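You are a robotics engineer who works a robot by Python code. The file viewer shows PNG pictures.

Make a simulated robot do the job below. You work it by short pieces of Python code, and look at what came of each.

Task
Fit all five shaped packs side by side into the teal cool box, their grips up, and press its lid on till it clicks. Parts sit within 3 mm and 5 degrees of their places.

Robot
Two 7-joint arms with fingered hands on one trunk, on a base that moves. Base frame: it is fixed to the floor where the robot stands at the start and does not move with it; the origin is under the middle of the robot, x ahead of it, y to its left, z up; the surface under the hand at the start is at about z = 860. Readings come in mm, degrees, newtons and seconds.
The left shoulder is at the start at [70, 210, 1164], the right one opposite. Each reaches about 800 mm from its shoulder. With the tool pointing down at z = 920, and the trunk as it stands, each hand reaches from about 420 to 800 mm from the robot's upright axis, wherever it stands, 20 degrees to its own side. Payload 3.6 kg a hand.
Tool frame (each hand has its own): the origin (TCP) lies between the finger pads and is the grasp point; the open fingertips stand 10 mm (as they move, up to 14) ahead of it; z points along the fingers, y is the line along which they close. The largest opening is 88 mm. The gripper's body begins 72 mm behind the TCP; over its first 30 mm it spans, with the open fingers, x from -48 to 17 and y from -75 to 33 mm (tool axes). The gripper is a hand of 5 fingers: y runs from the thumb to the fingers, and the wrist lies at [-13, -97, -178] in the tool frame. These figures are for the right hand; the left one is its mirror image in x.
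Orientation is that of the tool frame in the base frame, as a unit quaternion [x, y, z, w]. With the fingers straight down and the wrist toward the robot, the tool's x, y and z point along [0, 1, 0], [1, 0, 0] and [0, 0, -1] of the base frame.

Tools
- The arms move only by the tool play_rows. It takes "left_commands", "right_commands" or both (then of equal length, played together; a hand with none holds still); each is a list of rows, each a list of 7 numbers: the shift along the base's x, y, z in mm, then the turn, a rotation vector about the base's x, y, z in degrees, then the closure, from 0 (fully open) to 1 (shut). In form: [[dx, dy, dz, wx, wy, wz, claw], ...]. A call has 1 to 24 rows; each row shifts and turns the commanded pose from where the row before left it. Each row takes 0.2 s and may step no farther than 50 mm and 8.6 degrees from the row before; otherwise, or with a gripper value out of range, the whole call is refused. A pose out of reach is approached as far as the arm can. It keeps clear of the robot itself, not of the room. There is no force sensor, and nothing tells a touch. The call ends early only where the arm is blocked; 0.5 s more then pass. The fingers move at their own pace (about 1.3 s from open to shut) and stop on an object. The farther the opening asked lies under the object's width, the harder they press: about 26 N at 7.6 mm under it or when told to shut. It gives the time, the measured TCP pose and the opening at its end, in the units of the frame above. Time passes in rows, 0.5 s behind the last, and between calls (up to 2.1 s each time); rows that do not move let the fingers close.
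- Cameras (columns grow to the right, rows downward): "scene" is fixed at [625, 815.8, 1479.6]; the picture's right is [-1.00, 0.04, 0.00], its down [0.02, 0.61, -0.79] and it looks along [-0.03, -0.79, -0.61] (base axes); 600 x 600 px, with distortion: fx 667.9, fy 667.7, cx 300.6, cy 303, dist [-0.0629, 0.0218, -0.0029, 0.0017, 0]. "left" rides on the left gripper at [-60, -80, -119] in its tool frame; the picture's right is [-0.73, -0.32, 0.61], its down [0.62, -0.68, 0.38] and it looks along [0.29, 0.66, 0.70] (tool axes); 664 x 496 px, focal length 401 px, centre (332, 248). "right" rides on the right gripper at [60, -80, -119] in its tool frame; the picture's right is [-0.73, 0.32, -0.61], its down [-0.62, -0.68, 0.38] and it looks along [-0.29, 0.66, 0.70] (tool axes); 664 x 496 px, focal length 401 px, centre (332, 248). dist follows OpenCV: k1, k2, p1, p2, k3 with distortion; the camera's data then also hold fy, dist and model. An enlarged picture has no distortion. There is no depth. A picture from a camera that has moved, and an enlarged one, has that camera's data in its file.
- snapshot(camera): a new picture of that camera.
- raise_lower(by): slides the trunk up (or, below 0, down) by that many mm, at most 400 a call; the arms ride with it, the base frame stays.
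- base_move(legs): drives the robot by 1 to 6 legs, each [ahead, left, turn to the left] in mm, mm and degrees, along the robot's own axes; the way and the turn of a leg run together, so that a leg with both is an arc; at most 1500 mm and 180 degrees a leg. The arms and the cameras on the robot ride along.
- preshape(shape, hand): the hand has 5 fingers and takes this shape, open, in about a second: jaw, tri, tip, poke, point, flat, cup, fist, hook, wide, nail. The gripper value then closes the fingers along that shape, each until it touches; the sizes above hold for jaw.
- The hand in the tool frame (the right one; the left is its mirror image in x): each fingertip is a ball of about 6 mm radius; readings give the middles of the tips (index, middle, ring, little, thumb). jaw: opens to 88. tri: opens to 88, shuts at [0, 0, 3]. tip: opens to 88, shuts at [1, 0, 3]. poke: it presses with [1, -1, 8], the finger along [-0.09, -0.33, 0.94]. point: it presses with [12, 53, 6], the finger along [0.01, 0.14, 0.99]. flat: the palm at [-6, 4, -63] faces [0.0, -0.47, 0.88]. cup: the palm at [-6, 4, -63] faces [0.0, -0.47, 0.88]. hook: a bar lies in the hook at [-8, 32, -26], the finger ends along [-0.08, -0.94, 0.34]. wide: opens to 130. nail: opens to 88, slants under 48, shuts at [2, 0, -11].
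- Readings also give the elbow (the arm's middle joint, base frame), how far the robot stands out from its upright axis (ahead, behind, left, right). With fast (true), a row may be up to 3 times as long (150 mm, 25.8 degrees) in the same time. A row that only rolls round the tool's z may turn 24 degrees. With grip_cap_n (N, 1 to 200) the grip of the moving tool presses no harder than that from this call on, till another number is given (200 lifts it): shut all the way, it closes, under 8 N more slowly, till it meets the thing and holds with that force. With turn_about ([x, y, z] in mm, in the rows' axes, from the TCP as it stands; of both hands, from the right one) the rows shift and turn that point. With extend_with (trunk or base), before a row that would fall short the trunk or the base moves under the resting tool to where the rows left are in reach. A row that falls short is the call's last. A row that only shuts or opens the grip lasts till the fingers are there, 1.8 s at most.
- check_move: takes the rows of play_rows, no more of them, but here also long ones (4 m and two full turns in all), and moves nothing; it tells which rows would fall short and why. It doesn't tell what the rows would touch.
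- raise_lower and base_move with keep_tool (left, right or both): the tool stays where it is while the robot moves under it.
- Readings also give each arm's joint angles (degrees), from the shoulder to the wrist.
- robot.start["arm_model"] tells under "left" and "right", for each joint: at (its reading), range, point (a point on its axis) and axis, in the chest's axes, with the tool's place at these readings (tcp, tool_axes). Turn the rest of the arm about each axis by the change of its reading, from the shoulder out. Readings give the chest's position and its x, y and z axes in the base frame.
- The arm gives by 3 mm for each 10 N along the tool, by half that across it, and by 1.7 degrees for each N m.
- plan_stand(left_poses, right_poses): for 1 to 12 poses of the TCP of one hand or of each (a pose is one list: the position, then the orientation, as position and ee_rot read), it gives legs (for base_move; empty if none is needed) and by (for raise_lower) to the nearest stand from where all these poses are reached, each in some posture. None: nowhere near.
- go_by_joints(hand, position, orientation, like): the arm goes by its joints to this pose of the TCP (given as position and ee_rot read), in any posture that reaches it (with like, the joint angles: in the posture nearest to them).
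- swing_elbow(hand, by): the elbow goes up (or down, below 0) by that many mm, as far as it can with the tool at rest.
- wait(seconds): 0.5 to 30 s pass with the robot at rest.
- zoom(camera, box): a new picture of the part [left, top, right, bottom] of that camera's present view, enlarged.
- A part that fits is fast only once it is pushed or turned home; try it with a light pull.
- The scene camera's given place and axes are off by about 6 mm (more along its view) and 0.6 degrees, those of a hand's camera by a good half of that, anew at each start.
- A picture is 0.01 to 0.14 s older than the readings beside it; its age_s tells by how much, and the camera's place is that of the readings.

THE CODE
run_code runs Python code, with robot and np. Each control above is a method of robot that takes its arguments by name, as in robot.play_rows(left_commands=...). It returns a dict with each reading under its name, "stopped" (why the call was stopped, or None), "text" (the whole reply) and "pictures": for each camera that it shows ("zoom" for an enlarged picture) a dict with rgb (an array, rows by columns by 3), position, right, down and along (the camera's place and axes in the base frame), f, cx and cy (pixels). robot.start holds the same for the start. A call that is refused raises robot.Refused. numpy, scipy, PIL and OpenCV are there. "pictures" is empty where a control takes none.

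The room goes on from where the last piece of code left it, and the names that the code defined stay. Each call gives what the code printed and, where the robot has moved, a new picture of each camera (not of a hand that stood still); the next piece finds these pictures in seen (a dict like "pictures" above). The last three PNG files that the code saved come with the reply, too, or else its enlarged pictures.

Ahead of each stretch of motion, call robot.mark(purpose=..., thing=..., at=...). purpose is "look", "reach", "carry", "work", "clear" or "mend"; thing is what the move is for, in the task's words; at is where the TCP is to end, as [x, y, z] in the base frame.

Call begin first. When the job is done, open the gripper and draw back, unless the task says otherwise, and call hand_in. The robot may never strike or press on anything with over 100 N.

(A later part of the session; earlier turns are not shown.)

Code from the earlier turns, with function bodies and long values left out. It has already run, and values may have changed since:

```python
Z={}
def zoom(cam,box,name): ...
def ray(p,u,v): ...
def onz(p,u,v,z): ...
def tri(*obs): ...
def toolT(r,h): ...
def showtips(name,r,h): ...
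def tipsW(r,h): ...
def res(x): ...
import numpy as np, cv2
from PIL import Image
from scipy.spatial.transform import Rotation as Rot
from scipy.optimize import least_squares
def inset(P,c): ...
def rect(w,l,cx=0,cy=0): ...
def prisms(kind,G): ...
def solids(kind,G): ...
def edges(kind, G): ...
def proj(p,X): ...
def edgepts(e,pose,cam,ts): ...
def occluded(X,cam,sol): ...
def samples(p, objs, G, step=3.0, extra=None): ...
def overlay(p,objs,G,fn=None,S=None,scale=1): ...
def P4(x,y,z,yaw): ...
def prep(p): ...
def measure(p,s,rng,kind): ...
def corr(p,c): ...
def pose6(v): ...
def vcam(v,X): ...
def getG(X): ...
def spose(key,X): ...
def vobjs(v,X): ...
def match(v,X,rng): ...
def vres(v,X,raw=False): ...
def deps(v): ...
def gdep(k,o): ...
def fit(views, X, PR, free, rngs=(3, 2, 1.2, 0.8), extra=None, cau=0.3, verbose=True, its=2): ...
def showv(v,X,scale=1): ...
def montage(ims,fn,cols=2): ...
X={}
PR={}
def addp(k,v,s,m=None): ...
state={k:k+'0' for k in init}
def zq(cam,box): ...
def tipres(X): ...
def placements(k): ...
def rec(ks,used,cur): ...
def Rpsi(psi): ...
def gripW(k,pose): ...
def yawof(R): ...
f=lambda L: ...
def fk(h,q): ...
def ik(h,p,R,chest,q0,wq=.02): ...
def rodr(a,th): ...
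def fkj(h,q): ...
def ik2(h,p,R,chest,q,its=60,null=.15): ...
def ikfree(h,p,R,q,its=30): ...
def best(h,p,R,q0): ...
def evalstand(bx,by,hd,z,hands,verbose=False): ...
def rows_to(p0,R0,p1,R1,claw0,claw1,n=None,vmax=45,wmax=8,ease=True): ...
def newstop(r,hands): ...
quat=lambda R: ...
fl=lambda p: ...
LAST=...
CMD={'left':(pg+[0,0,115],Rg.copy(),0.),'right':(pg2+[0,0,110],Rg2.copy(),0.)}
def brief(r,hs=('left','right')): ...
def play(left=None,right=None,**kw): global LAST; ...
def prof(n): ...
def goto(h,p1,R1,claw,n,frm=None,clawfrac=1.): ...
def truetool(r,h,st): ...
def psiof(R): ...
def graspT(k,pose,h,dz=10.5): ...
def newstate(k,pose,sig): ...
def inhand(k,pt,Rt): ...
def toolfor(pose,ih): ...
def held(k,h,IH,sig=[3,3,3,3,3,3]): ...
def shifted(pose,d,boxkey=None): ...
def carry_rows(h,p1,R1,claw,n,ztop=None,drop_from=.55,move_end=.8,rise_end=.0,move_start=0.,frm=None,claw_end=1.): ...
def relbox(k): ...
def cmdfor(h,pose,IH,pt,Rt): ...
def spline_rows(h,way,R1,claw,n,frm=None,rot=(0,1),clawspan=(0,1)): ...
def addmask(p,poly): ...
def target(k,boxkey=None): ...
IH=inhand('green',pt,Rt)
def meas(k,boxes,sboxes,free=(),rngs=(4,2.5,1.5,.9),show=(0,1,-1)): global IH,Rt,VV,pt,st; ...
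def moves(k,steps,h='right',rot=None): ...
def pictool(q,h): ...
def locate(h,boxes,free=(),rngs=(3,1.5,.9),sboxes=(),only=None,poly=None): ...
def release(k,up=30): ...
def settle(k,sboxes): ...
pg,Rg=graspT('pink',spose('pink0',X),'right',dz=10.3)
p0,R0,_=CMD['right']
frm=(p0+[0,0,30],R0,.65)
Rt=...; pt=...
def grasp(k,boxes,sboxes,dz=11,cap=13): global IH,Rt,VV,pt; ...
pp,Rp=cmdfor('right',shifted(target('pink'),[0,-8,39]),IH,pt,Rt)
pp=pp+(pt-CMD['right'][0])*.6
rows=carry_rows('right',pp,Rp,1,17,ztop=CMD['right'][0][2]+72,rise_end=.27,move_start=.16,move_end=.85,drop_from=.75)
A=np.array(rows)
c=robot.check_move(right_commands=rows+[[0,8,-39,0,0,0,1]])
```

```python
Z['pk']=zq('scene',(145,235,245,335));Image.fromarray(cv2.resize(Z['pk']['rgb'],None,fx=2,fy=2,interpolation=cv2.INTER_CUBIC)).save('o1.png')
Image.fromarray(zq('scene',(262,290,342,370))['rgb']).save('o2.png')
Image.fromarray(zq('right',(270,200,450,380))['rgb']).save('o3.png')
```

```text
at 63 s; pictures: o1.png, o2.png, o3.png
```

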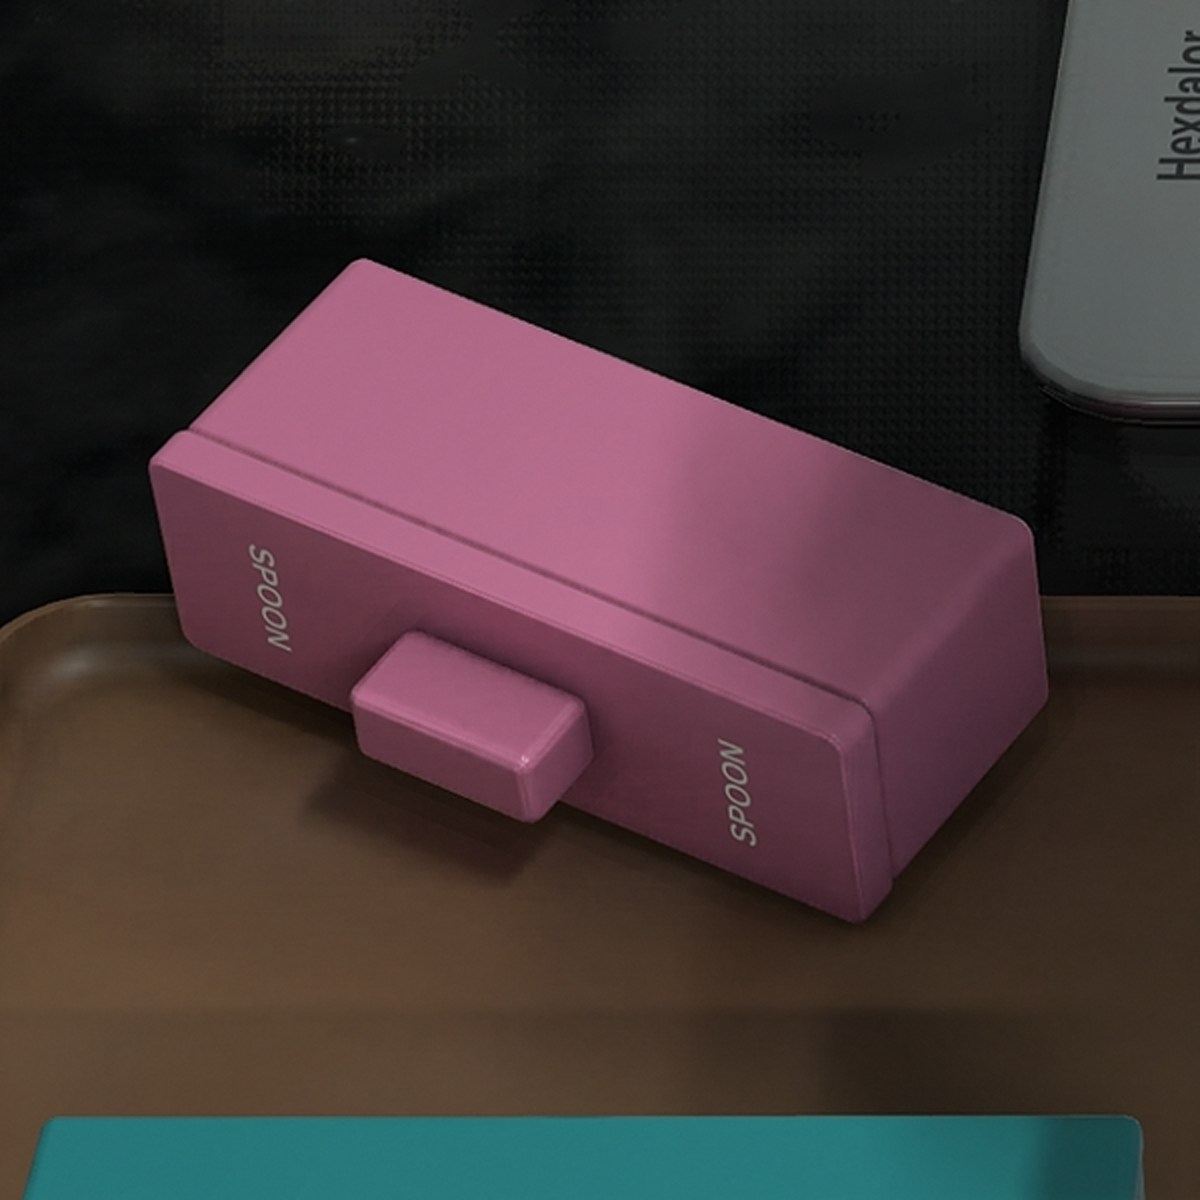

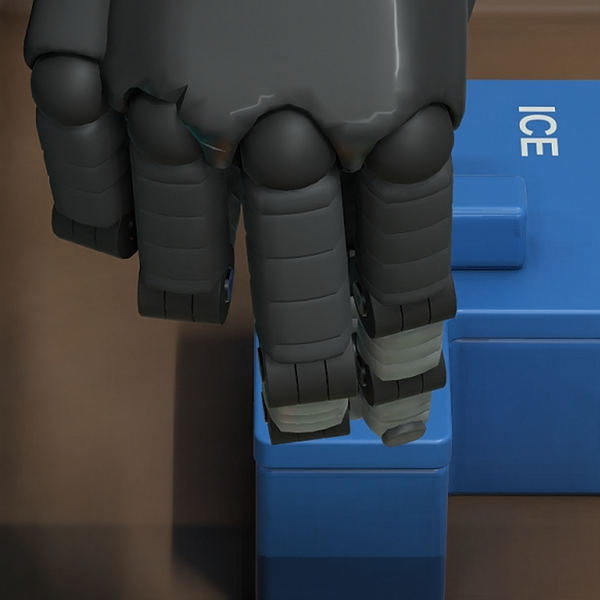

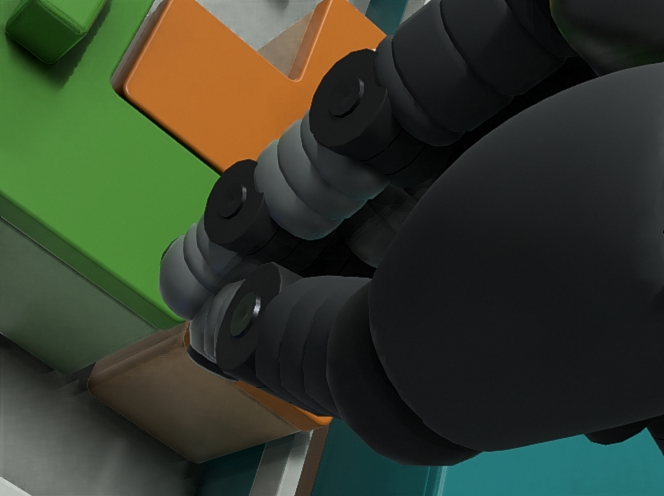

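```python
q=corr(Z['pk'],X['cam_s'])
M3=np.array([(53.4,-17.4,0),(-53.4,-17.4,0),(-53.4,17.4,0),(53.4,17.4,0),(53,-17,-44),(-53,-17,-44),(-53,17,-44)])
UV=np.array([(146,462),(842,738),(862,927),(184,647),(360,253),(1033,519),(1051,698)])/2
Rinit=Rot.from_euler('z',-30,degrees=True).as_matrix()@np.array([[1,0,0],[0,0,1],[0,-1,0.]])
def f(x):
    R=Rot.from_rotvec(x[3:]).as_matrix()@Rinit;P=M3@R.T+x[:3];return np.r_[(proj(q,P)-UV).ravel()/2,(P[2,2]-865.3)/.5]
s=least_squares(f,[760,0,887,0,0,0]);Rk=Rot.from_rotvec(s.x[3:]).as_matrix()@Rinit;tk=s.x[:3]
print(tk,s.fun);print(Rk.T);print(M3@Rk.T+tk)
PK=(Rk,tk)
def pinkgrasp(pose,lean,cy,cz):
    R,t=pose;y=R[:,0];z=R[:,1]*np.cos(np.radians(lean))-R[:,2]*np.sin(np.radians(lean));Rt=np.c_[np.cross(y,z),y,z]
    return t+R@np.array([0,cy,cz]),Rt
for dzt in(0,80):
  ch=np.array(LAST['chest position'])+[0,0,dzt]
  for lean in(20,30,40,50):
    p,R=pinkgrasp(PK,lean,-3,-15);q1,mg,el=best('right',p-ch,R,[115,10,-125,90,60,-60,110]);o=[(round(mg),q1.round().tolist())]
    for yaw in(0,30,60):
        p,R=pinkgrasp(P4(690,30,909.6,yaw),lean,-3,-15);q1,mg,el=best('right',p-ch,R,[80,35,-90,100,70,-60,30]);o.append((yaw,round(mg),q1.round().tolist()))
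    print(dzt,lean,o)
```

```text
[776.51 -14.56 885.71] [-0.52 -1.63 -0.88 -0.31  1.65  0.33  1.43  0.03 -1.99  0.01 -0.59 -0.37
  0.92  1.79 -0.22]
[[ 0.86 -0.51  0.06]
 [-0.03 -0.17 -0.99]
 [ 0.51  0.85 -0.16]]
[[822.9  -38.65 906.23]
 [731.01  15.35 899.49]
 [730.11   9.53 865.19]
 [822.01 -44.46 871.93]
 [800.16 -75.76 912.71]
 [708.95 -22.16 906.02]
 [708.07 -27.85 872.51]]
0 20 [(6, [106.0, 24.0, -141.0, 83.0, 66.0, -74.0, 89.0]), (0, 38, [10.0, 52.0, -16.0, 90.0, 122.0, -43.0, 1.0]), (30, 8, [54.0, 52.0, -71.0, 57.0, 156.0, -73.0, -29.0]), (60, -99, [67.0, 26.0, -70.0, 14.0, 138.0, -115.0, -42.0])]
0 30 [(2, [104.0, 18.0, -144.0, 76.0, 70.0, -79.0, 83.0]), (0, 46, [15.0, 61.0, -27.0, 95.0, 118.0, -35.0, 6.0]), (30, 15, [54.0, 56.0, -68.0, 66.0, 146.0, -66.0, -27.0]), (60, -99, [69.0, 25.0, -75.0, 12.0, 136.0, -111.0, -50.0])]
0 40 [(-3, [100.0, 12.0, -146.0, 68.0, 73.0, -84.0, 77.0]), (0, 44, [44.0, 73.0, -65.0, 100.0, 119.0, -22.0, 10.0]), (30, 22, [57.0, 59.0, -71.0, 74.0, 139.0, -59.0, -25.0]), (60, -9, [83.0, 35.0, -123.0, 38.0, 172.0, -90.0, -58.0])]
0 50 [(-7, [97.0, 4.0, -154.0, 60.0, 79.0, -86.0, 70.0]), (0, 39, [82.0, 73.0, -107.0, 105.0, 101.0, -16.0, 30.0]), (30, 30, [64.0, 63.0, -80.0, 82.0, 133.0, -51.0, -22.0]), (60, 3, [85.0, 44.0, -113.0, 54.0, 157.0, -78.0, -56.0])]
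80 20 [(9, [93.0, 23.0, -137.0, 74.0, 59.0, -72.0, 91.0]), (0, 34, [10.0, 44.0, -19.0, 76.0, 126.0, -47.0, -14.0]), (30, 0, [54.0, 39.0, -81.0, 33.0, 164.0, -81.0, -43.0]), (60, -99, [61.0, 25.0, -71.0, 12.0, 136.0, -110.0, -49.0])]
80 30 [(4, [90.0, 16.0, -140.0, 66.0, 63.0, -77.0, 85.0]), (0, 43, [12.0, 50.0, -25.0, 83.0, 119.0, -38.0, -8.0]), (30, 12, [51.0, 47.0, -73.0, 49.0, 151.0, -69.0, -39.0]), (60, -99, [62.0, 26.0, -73.0, 15.0, 135.0, -105.0, -54.0])]
80 40 [(0, [88.0, 8.0, -147.0, 56.0, 71.0, -80.0, 78.0]), (0, 52, [20.0, 59.0, -40.0, 90.0, 112.0, -28.0, 1.0]), (30, 21, [50.0, 52.0, -71.0, 62.0, 141.0, -60.0, -36.0]), (60, -99, [63.0, 27.0, -76.0, 18.0, 133.0, -98.0, -59.0])]
80 50 [(-4, [81.0, 2.0, -151.0, 42.0, 73.0, -84.0, 68.0]), (0, 48, [55.0, 68.0, -87.0, 96.0, 106.0, -13.0, 16.0]), (30, 31, [53.0, 56.0, -75.0, 72.0, 133.0, -50.0, -32.0]), (60, 2, [74.0, 36.0, -113.0, 38.0, 161.0, -79.0, -66.0])]
at 63 s; pictures: none, as the robot has not moved
```

```python
key=newstate('pink',PK,[3,3,3,3,3,3]);print(np.abs(spose(key,X)[0]-Rk).max())
pg,Rg=graspT('blue',spose('blue0',X),'right',dz=10)
robot.mark(purpose='reach',thing='blue ice pack',at=fl(pg))
r=play(right=carry_rows('right',pg+[0,0,24],Rg,.65,6,drop_from=.4,move_end=.85,claw_end=.6))
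V,st,pt,Rt=locate('right',[(100,170,420,440),(150,0,450,220)],sboxes=[])
montage([showv(v,X) for v in V],'o1.png')
```

```text
0.03652757498607513
t 64.2 stopped None chest [176.2, 276.8, 1164.6]
right [580.   93.7 944.2] psi 88.17 z axis [-0.34  0.01] open 30.5 cmd [578.29  95.24 943.58] q [106.4, 66.6, -117.5, 119.1, 118.7, -49.0, -51.1] el [386.4, -204.5, 1194.8]
   tips [[7.7, 20.7, 2.9], [-7.3, 21.6, 3.0], [-20.9, -6.5, -46.0], [-30.2, -6.8, -52.1], [-0.2, -21.8, 2.2]]
nz21r [ 1.13 -0.67 -0.08 -0.05  0.04  0.11] [0.09 0.12 0.16 0.03 0.06 0.02]
median resid [0.06, 0.1]
pic-reading [-0.32  0.17 -0.24]
true tool [580.81  93.21 943.88] psi 88.14 minus cmd [ 2.51 -2.03  0.3 ]
at 64 s; pictures: scene, right, o1.png
```

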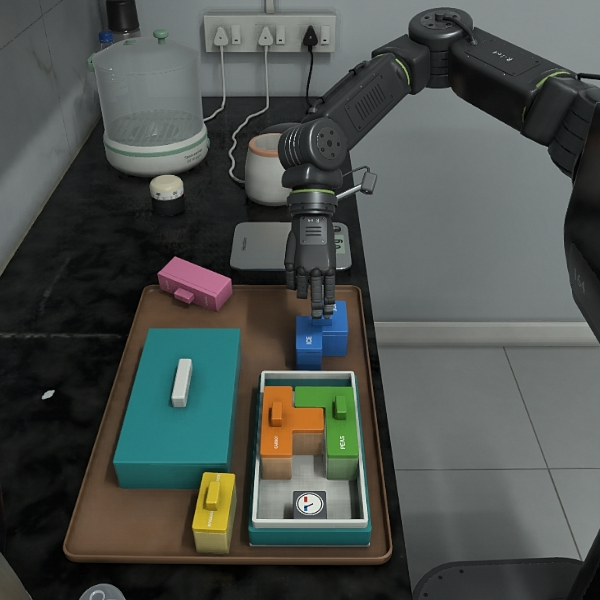

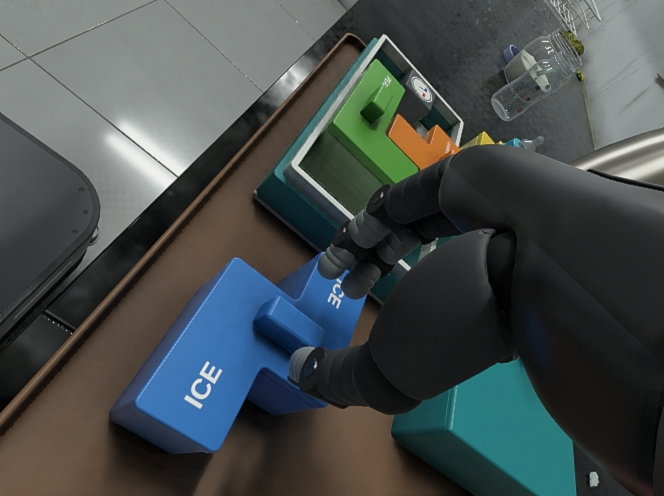

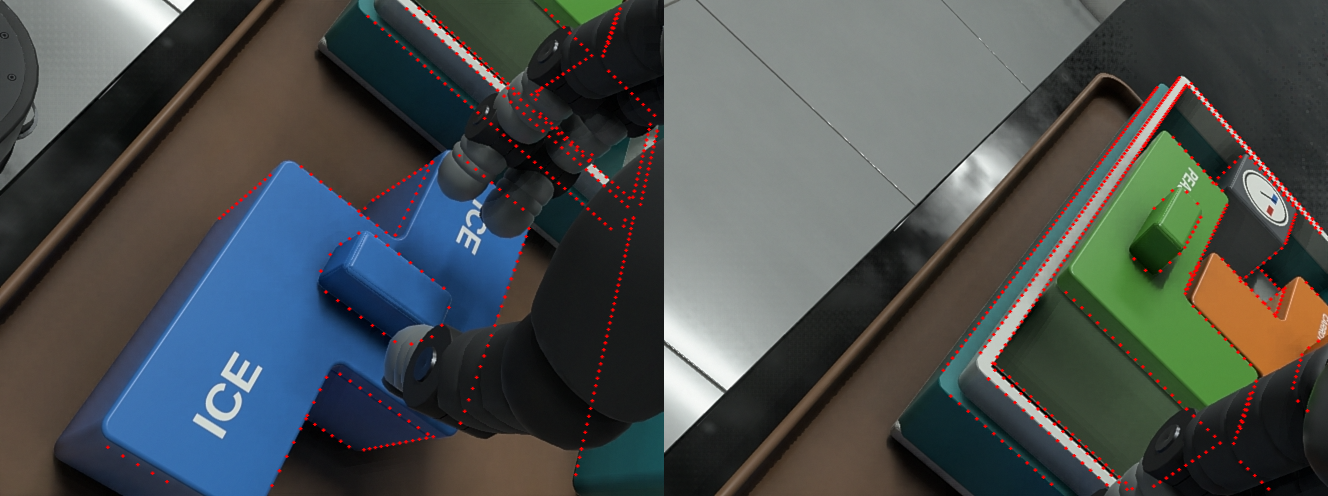

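```python
BB=[(120,200,400,440),(150,0,450,220)]
grasp('blue',BB,[(270,270,370,370)],dz=9.3,cap=10)
Image.fromarray(zq('right',(250,240,410,380))['rgb']).save('o2.png')
```

```text
t 67.1 stopped None chest [176.4, 277.2, 1162.2]
right [576.6  96.6 919.3] psi 88.17 z axis [ 0.11 -0.12] open 7.0 cmd [575.8   97.97 918.57] q [105.4, 65.5, -120.9, 119.4, 116.8, -44.7, -51.9] el [393.6, -202.4, 1191.0]
   tips [[6.9, 8.6, 3.2], [-6.6, 7.7, 2.5], [-20.6, -6.0, -50.7], [-29.8, -6.2, -55.4], [0.0, -11.6, 2.1]]
nz22r [ 1.11 -0.47 -0.44  0.    0.03  0.  ] [0.11 0.17 0.16 0.03 0.08 0.03]
blue1 [578.29  95.43 909.35  -1.74  -0.47  -0.1 ] [0.06 0.12 0.09 0.09 0.17 0.18]
median resid [0.1, 0.07, 0.05]
pic-reading [ 0.08 -0.01  0.4 ]
true tool [577.79  96.12 919.27] psi 88.17 minus cmd [ 1.99 -1.84  0.69]
was [578.29  95.24 909.58] -1.7715332344979495
in hand [-0.51 -0.65  9.92]
at 67 s; pictures: scene, right, o1.png, o2.png
```

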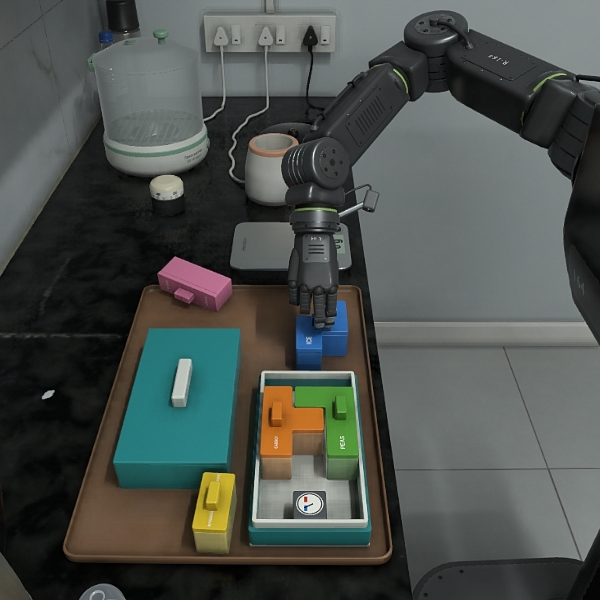

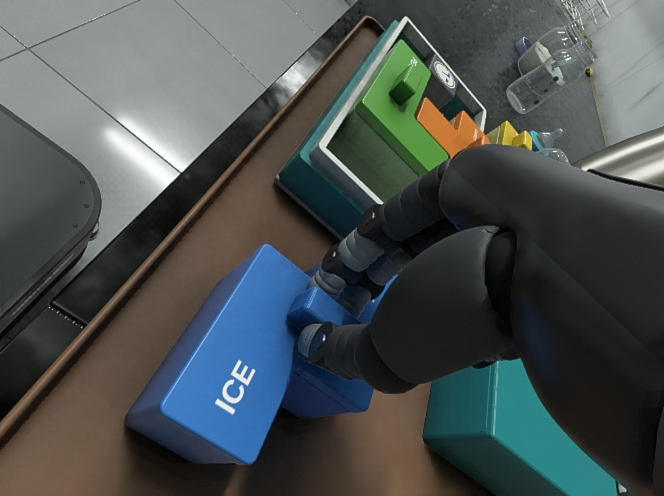

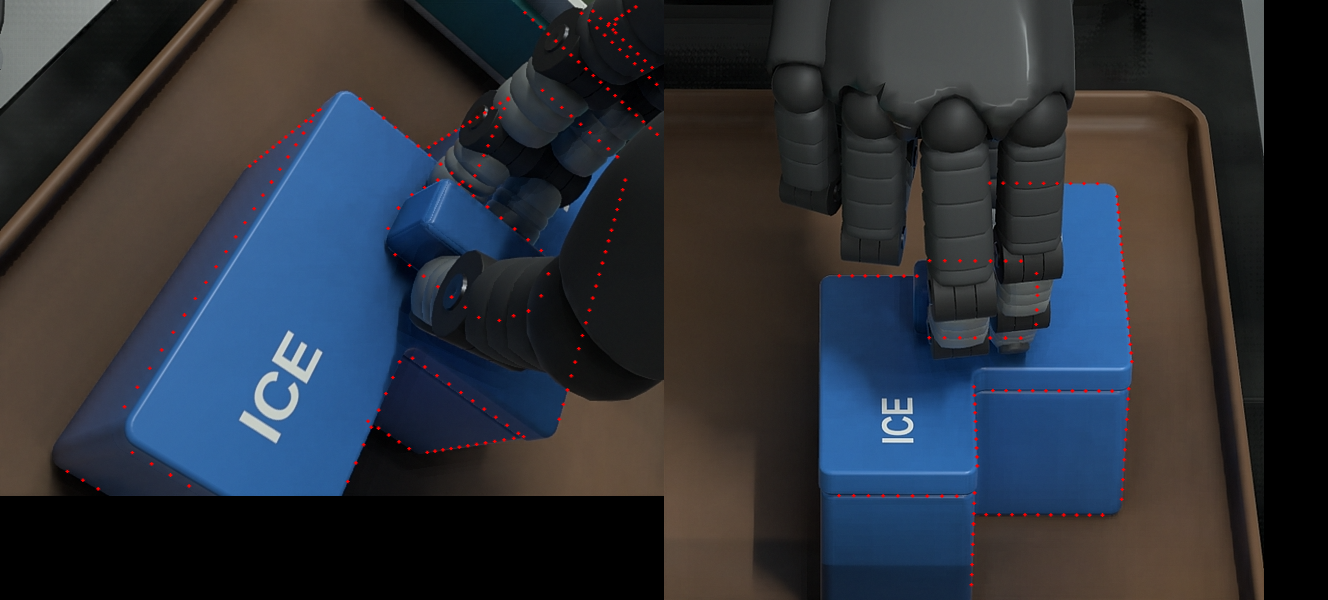

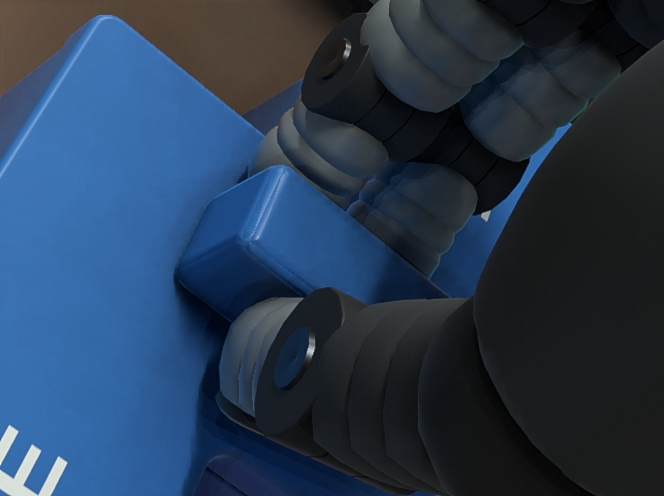

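```python
robot.mark(purpose='carry',thing='blue ice pack',at=fl(toolfor(target('blue'),IH)[0]))
r=play(right=goto('right',CMD['right'][0]+[0,0,14],CMD['right'][1],1,3))
meas('blue',BB,[(270,265,370,365)],rngs=(3,1.5,.9),show=(0,-1))
```

```text
t 68.2 stopped None chest [176.5, 277.1, 1162.2]
right [577.3  96.7 931.1] psi 88.17 z axis [ 0.11 -0.12] open 7.7 cmd [575.8   97.97 932.57] q [106.6, 66.0, -119.9, 120.0, 117.3, -46.3, -50.9] el [388.9, -203.9, 1188.8]
   tips [[6.9, 8.6, 3.2], [-6.8, 8.2, 3.8], [-20.6, -5.1, -54.6], [-30.1, -5.3, -59.3], [0.0, -11.6, 2.1]]
nz23r [ 0.85 -1.1  -0.12 -0.01 -0.02  0.03] [0.11 0.16 0.18 0.03 0.07 0.02]
blue2 [578.22  95.53 920.97  -2.36  -1.34   1.35] [0.08 0.11 0.08 0.13 0.17 0.17]
median resid [0.06, 0.09, 0.05]
pic-reading [-0.49  0.67  0.06]
true tool [577.66  96.27 931.04] psi 88.15 minus cmd [ 1.86 -1.7  -1.53]
in hand [-0.55 -0.69 10.07] change [-0.05 -0.04  0.15] [0.92 1.5  0.6 ]
blue off target [ -38.07 -256.74    3.48] rot [-1.35  1.35 -0.61]
at 68 s; pictures: scene, right, o1.png
```

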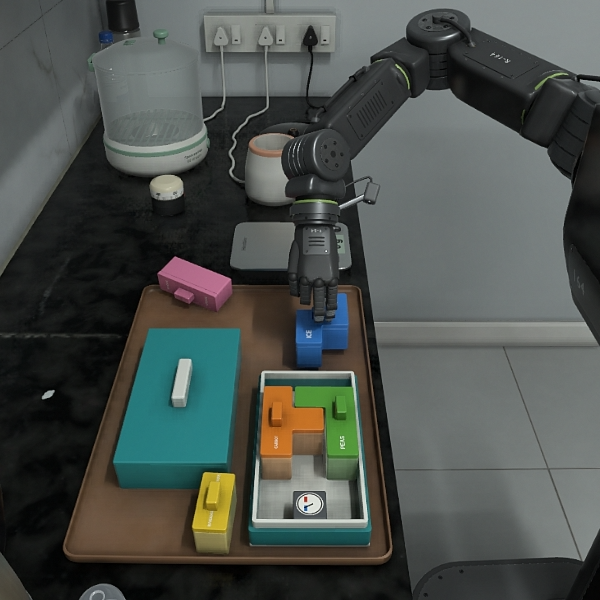

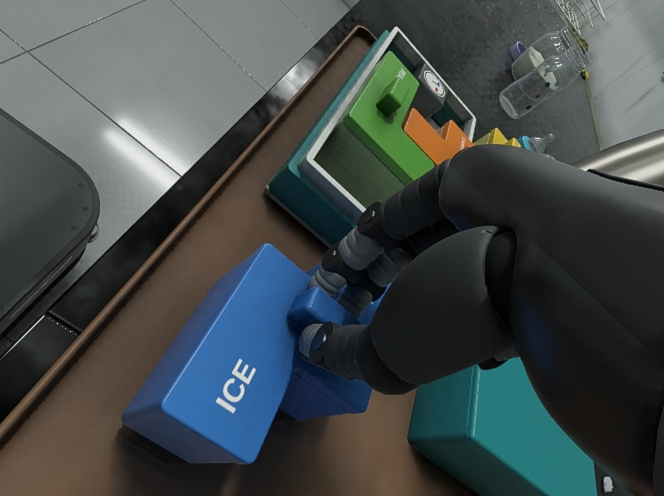

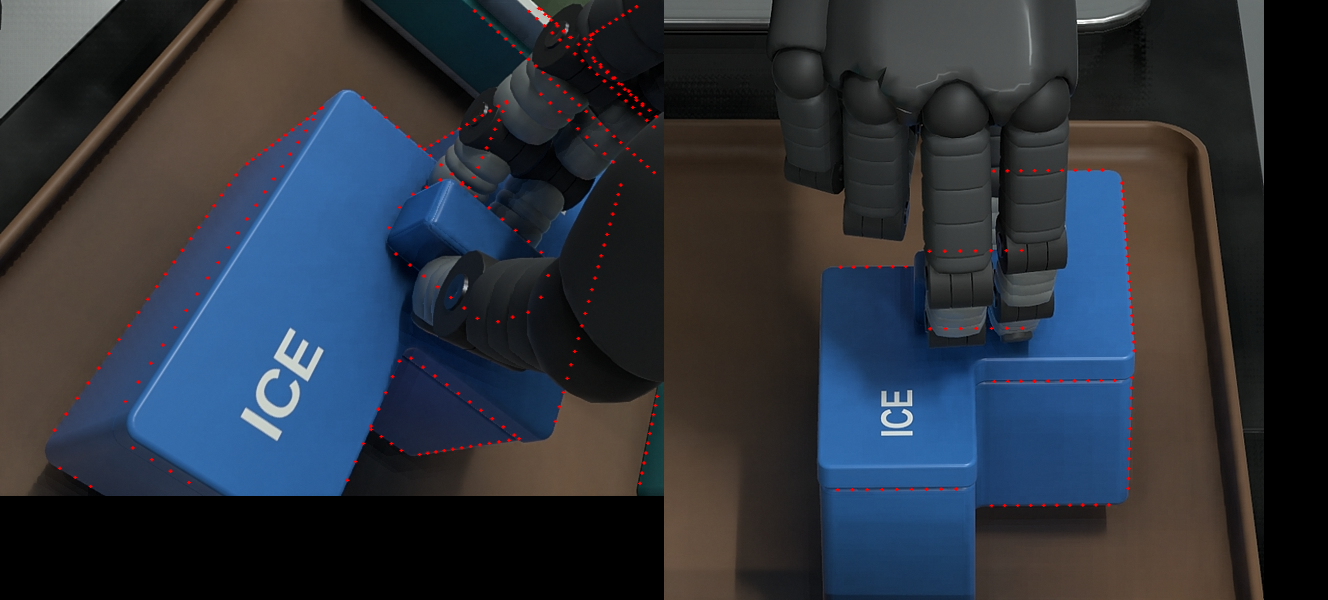

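```python
pp,Rp=cmdfor('right',shifted(target('blue'),[0,4,51]),IH,pt,Rt);pp=pp+(pt-CMD['right'][0])*.5;print(pp,psiof(Rp))
rows=carry_rows('right',pp,Rp,1,19,ztop=CMD['right'][0][2]+66,rise_end=.27,move_start=.18,move_end=.86,drop_from=.8)
A=np.array(rows);print((CMD['right'][0]+np.cumsum(A[:,:3],0)).round().tolist())
c=robot.check_move(right_commands=rows+[[0,-4,-49,0,0,0,1]]);print(c['text'])
if 'every row is in reach' in c['text']:
    r=play(right=rows)
    BB2=[(120,200,400,470),(150,60,450,290),(30,240,290,496),(280,370,480,496)]
    meas('blue',BB2,[(245,410,375,545)],show=(0,1,2,4))
```

```text
[622.52 356.33 979.32] 88.94354641505471
[[576.0, 98.0, 941.0], [576.0, 98.0, 956.0], [576.0, 98.0, 973.0], [577.0, 103.0, 988.0], [579.0, 115.0, 998.0], [582.0, 132.0, 999.0], [586.0, 153.0, 999.0], [590.0, 178.0, 999.0], [595.0, 204.0, 999.0], [600.0, 230.0, 999.0], [605.0, 257.0, 999.0], [609.0, 283.0, 999.0], [613.0, 306.0, 999.0], [617.0, 327.0, 999.0], [620.0, 343.0, 999.0], [622.0, 354.0, 996.0], [623.0, 356.0, 990.0], [623.0, 356.0, 983.0], [623.0, 356.0, 979.0]]
every row is in reach
right fingertips at the last pose, as now bent (base frame): [[616.0, 360.0, 927.0], [630.0, 360.0, 927.0], [642.0, 345.0, 985.0], [651.0, 345.0, 990.0], [622.0, 340.0, 928.0]]
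t 72.4 stopped None chest [177.1, 279.2, 1164.1]
right [623.1 355.3 979.6] psi 88.87 z axis [1.39 1.13] open 6.4 cmd [622.52 356.33 979.32] q [108.1, 19.2, -113.0, 101.0, 116.8, -33.6, -21.6] el [531.6, -10.3, 1244.2]
   tips [[6.9, 8.6, 3.2], [-7.5, 7.6, 3.6], [-20.9, -4.0, -54.7], [-30.8, -4.4, -60.7], [-1.0, -13.0, 3.7]]
nz24r [-0.44  0.02 -1.86 -0.12  0.    0.05] [0.06 0.06 0.06 0.05 0.04 0.02]
blue3 [625.17 354.02 968.62  -1.8    0.62   0.13] [0.05 0.08 0.09 0.07 0.17 0.14]
median resid [0.05, 0.05, 0.07, 0.05, 0.1]
pic-reading [ 1.14 -0.41  1.08]
true tool [623.8  354.91 978.82] psi 88.89 minus cmd [ 1.28 -1.42 -0.5 ]
in hand [-1.13 -1.06 10.22] change [-0.58 -0.37  0.15] [-0.73  0.09  0.18]
blue off target [ 0.95  3.06 51.13] rot [ 0.62  0.13 -0.04]
at 72 s; pictures: scene, right, o1.png
```

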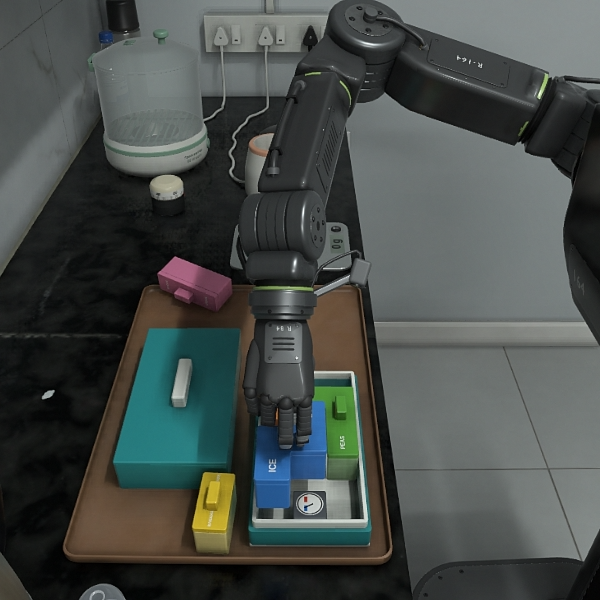

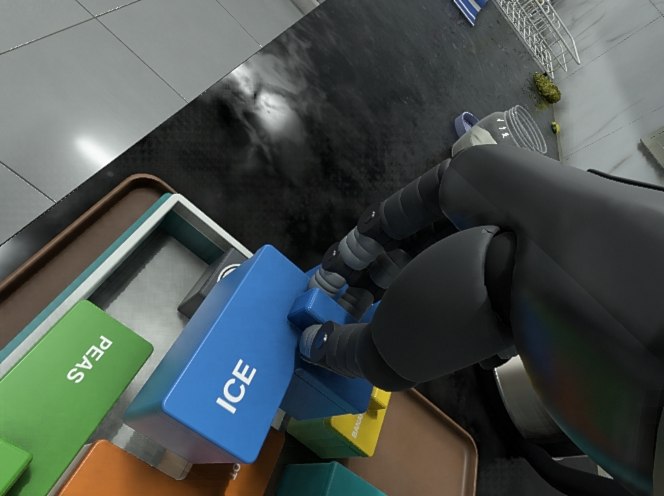

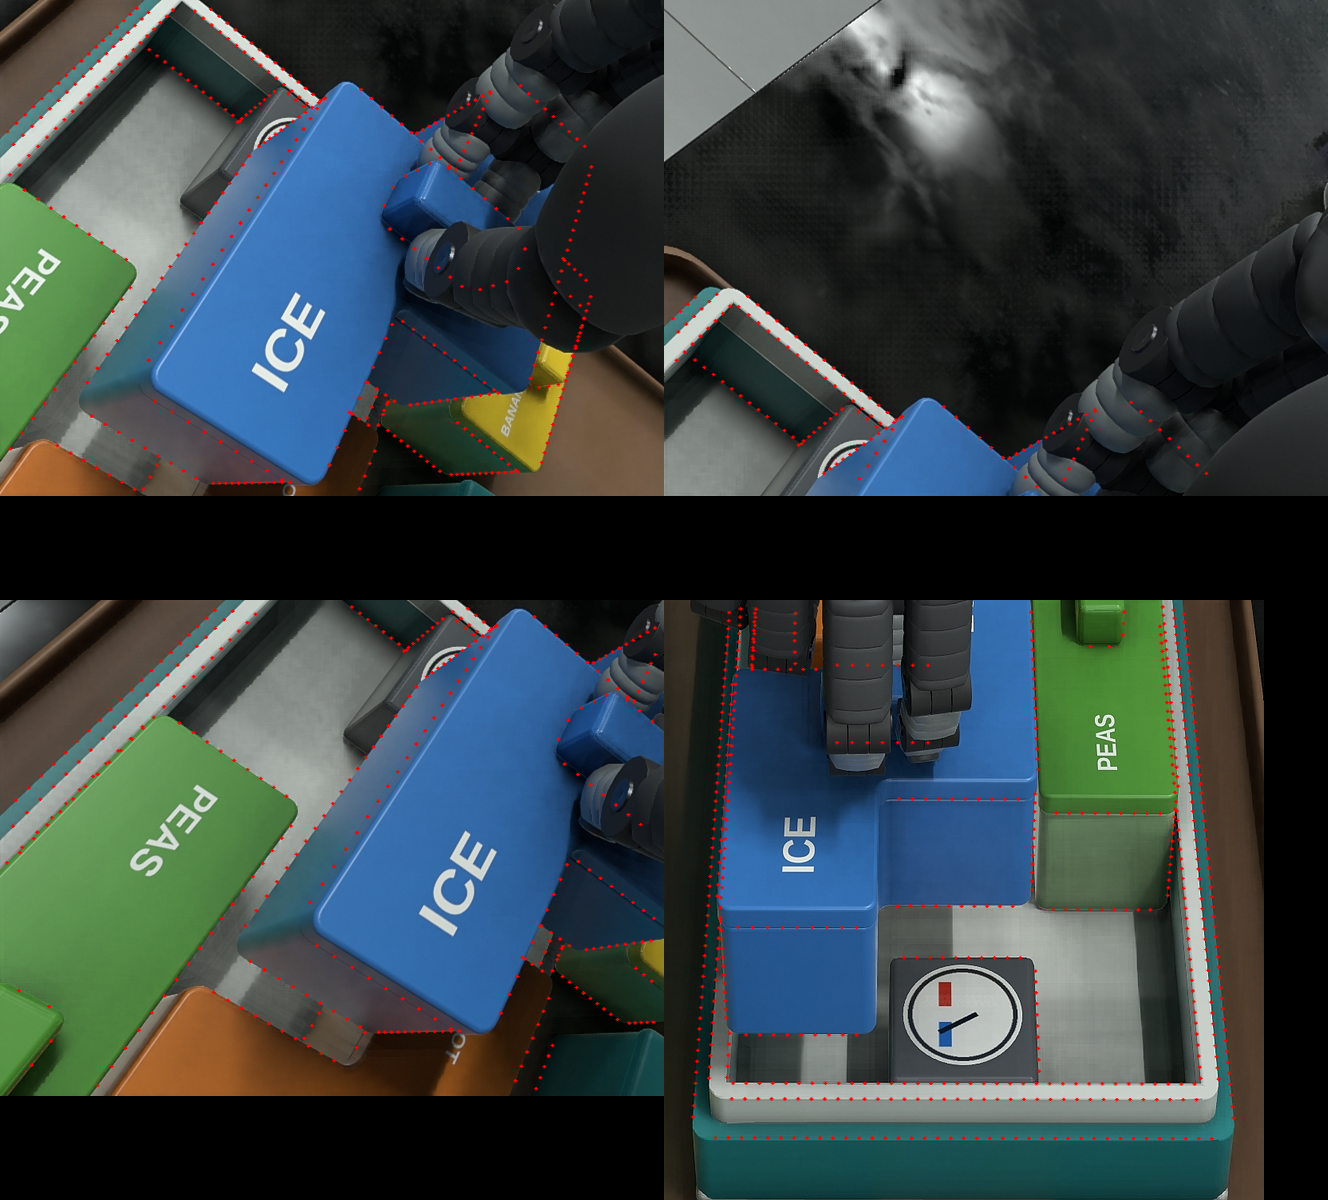

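```python
r=play(right=moves('blue',[([0,2,48],2),([0,1.2,34.5],3)]))
BB2=[(120,200,400,470),(30,240,290,496),(90,150,330,330),(280,370,480,496)]
meas('blue',BB2,[(245,410,375,545)],rngs=(3,1.5,.9),show=(0,4))
```

```text
t 74.0 stopped None chest [177.1, 279.1, 1164.1]
right [622.2 354.1 962.7] psi 88.87 z axis [1.61 0.9 ] open 6.4 cmd [621.49 354.61 962.68] q [107.0, 18.7, -114.5, 101.4, 114.7, -32.0, -20.6] el [536.1, -7.8, 1239.9]
   tips [[6.9, 8.6, 3.2], [-7.5, 7.6, 3.6], [-20.9, -4.0, -54.7], [-30.8, -4.4, -60.7], [-1.0, -13.0, 3.7]]
nz25r [ 0.05 -0.24  0.37 -0.07 -0.14  0.01] [0.04 0.05 0.06 0.04 0.04 0.02]
blue4 [623.65 352.57 951.94  -1.66  -0.2    0.17] [0.06 0.1  0.14 0.11 0.26 0.17]
median resid [0.05, 0.08, 0.06, 0.07, 0.09]
pic-reading [-0.04 -0.53 -0.35]
true tool [622.21 353.33 962.72] psi 88.88 minus cmd [ 0.73 -1.27  0.04]
in hand [-1.14 -0.86 10.81] change [-0.01  0.2   0.59] [ 0.4   0.21 -0.16]
blue off target [-0.53  1.56 34.45] rot [-0.2   0.17  0.1 ]
at 74 s; pictures: scene, right, o1.png
```

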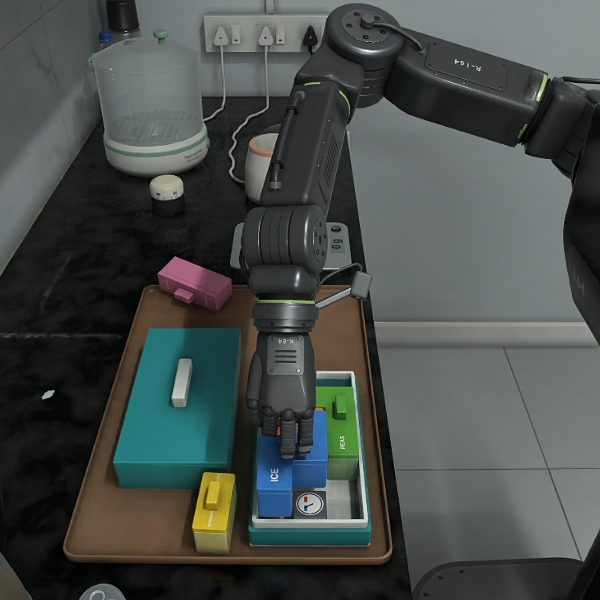

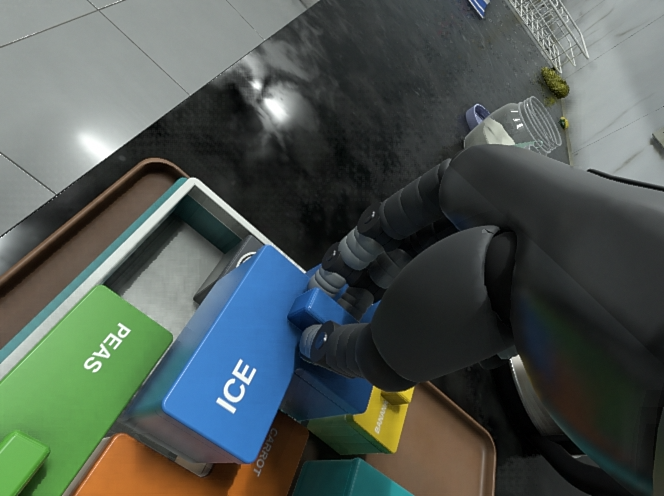

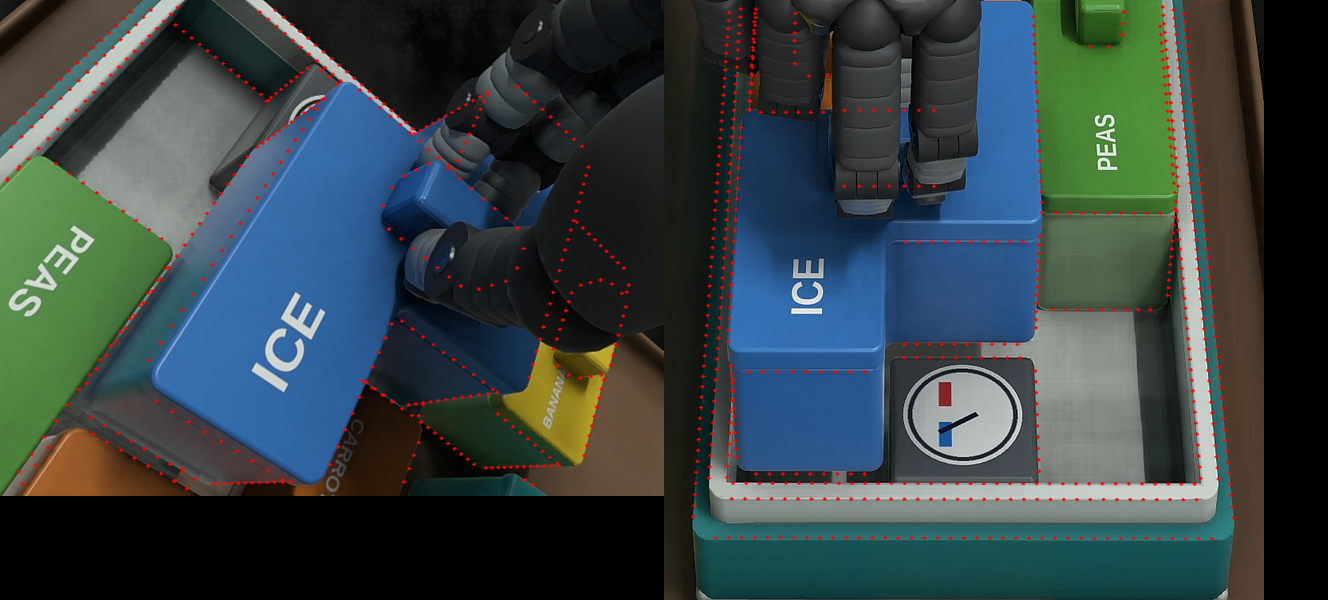

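```python
r=play(right=moves('blue',[([0.1,-.4,33.5],2),([0.1,-.4,24],2)]))
meas('blue',BB2,[(245,410,375,545)],rngs=(3,1.5,.9),show=(0,4))
```

```text
t 75.2 stopped None chest [177.2, 279.1, 1164.1]
right [619.9 351.8 952.3] psi 88.87 z axis [1.61 0.9 ] open 6.4 cmd [622.02 352.59 952.23] q [105.9, 18.8, -115.2, 101.4, 113.5, -31.1, -20.6] el [534.8, -8.5, 1235.2]
   tips [[6.9, 8.6, 3.2], [-7.5, 7.6, 3.6], [-20.9, -4.0, -54.7], [-30.8, -4.4, -60.7], [-1.0, -13.0, 3.7]]
nz26r [ 1.11 -0.66 -0.83 -0.09 -0.04  0.  ] [0.04 0.04 0.05 0.04 0.03 0.02]
blue5 [623.92 350.86 941.69  -2.05  -0.66   0.21] [0.05 0.09 0.1  0.1  0.21 0.17]
median resid [0.07, 0.07, 0.09, 0.06, 0.09]
pic-reading [1.49 0.4  0.63]
true tool [622.5  351.53 952.1 ] psi 88.89 minus cmd [ 0.47 -1.05 -0.13]
in hand [-1.13 -0.75 10.44] change [ 0.01  0.11 -0.37] [0.4  0.05 0.4 ]
blue off target [-0.21 -0.13 24.2 ] rot [-0.66  0.21 -0.3 ]
at 75 s; pictures: scene, right, o1.png
```

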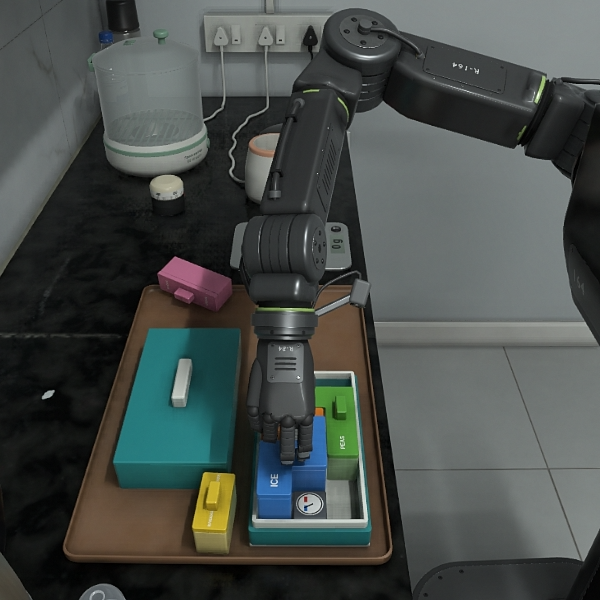

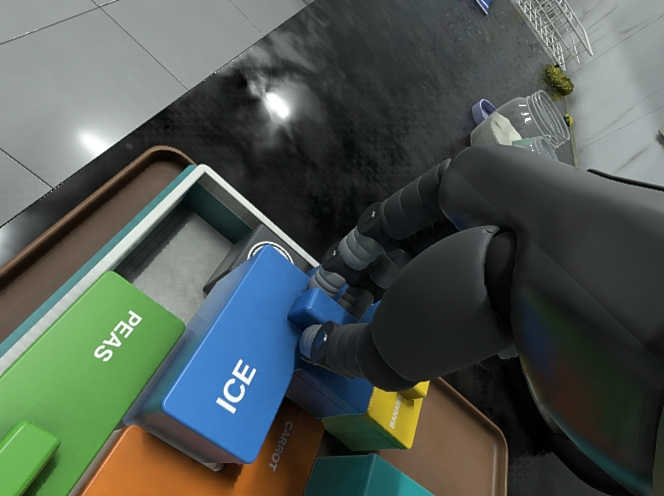

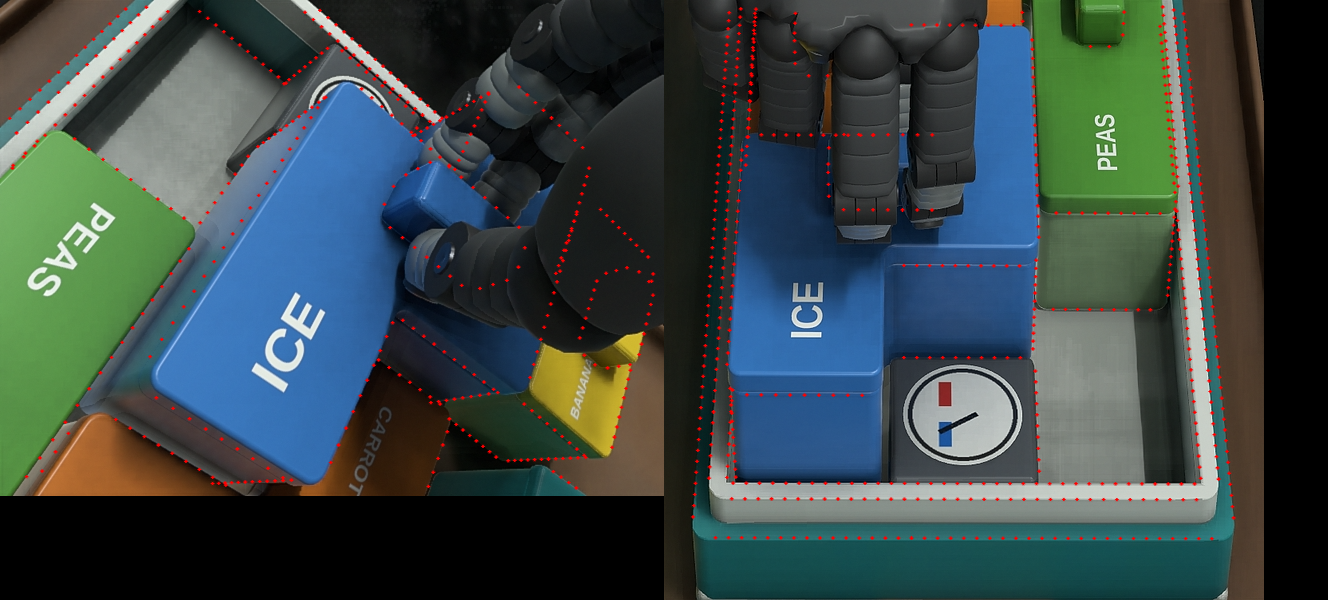

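```python
r=play(right=moves('blue',[([0.3,-.1,-.7],5)]))
meas('blue',BB2,[(245,410,375,545)],rngs=(3,1.5,.9),show=(0,4))
```

```text
t 76.6 stopped None chest [177.1, 279.0, 1163.7]
right [621.4 352.3 927.5] psi 88.88 z axis [1.96 1.47] open 6.4 cmd [622.49 352.48 927.33] q [103.7, 18.4, -117.3, 101.1, 111.5, -27.5, -21.0] el [537.3, -5.4, 1221.0]
   tips [[6.9, 8.6, 3.2], [-7.5, 7.6, 3.6], [-20.9, -4.0, -54.7], [-30.8, -4.4, -60.7], [-1.0, -13.0, 3.7]]
nz27r [ 0.21 -1.41 -0.42 -0.07 -0.06  0.11] [0.03 0.04 0.05 0.04 0.03 0.02]
blue6 [624.48 350.3  917.23  -1.76  -0.26   0.46] [0.05 0.11 0.11 0.11 0.25 0.19]
median resid [0.09, 0.12, 0.06, 0.06, 0.1]
pic-reading [1.38 0.13 0.47]
true tool [623.   351.02 927.55] psi 88.89 minus cmd [ 0.51 -1.45  0.22]
in hand [-1.15 -0.97 10.35] change [-0.01 -0.22 -0.09] [ 0.5   0.53 -0.3 ]
blue off target [ 0.37 -0.68 -0.26] rot [-0.26  0.46 -0.  ]
at 77 s; pictures: scene, right, o1.png
```

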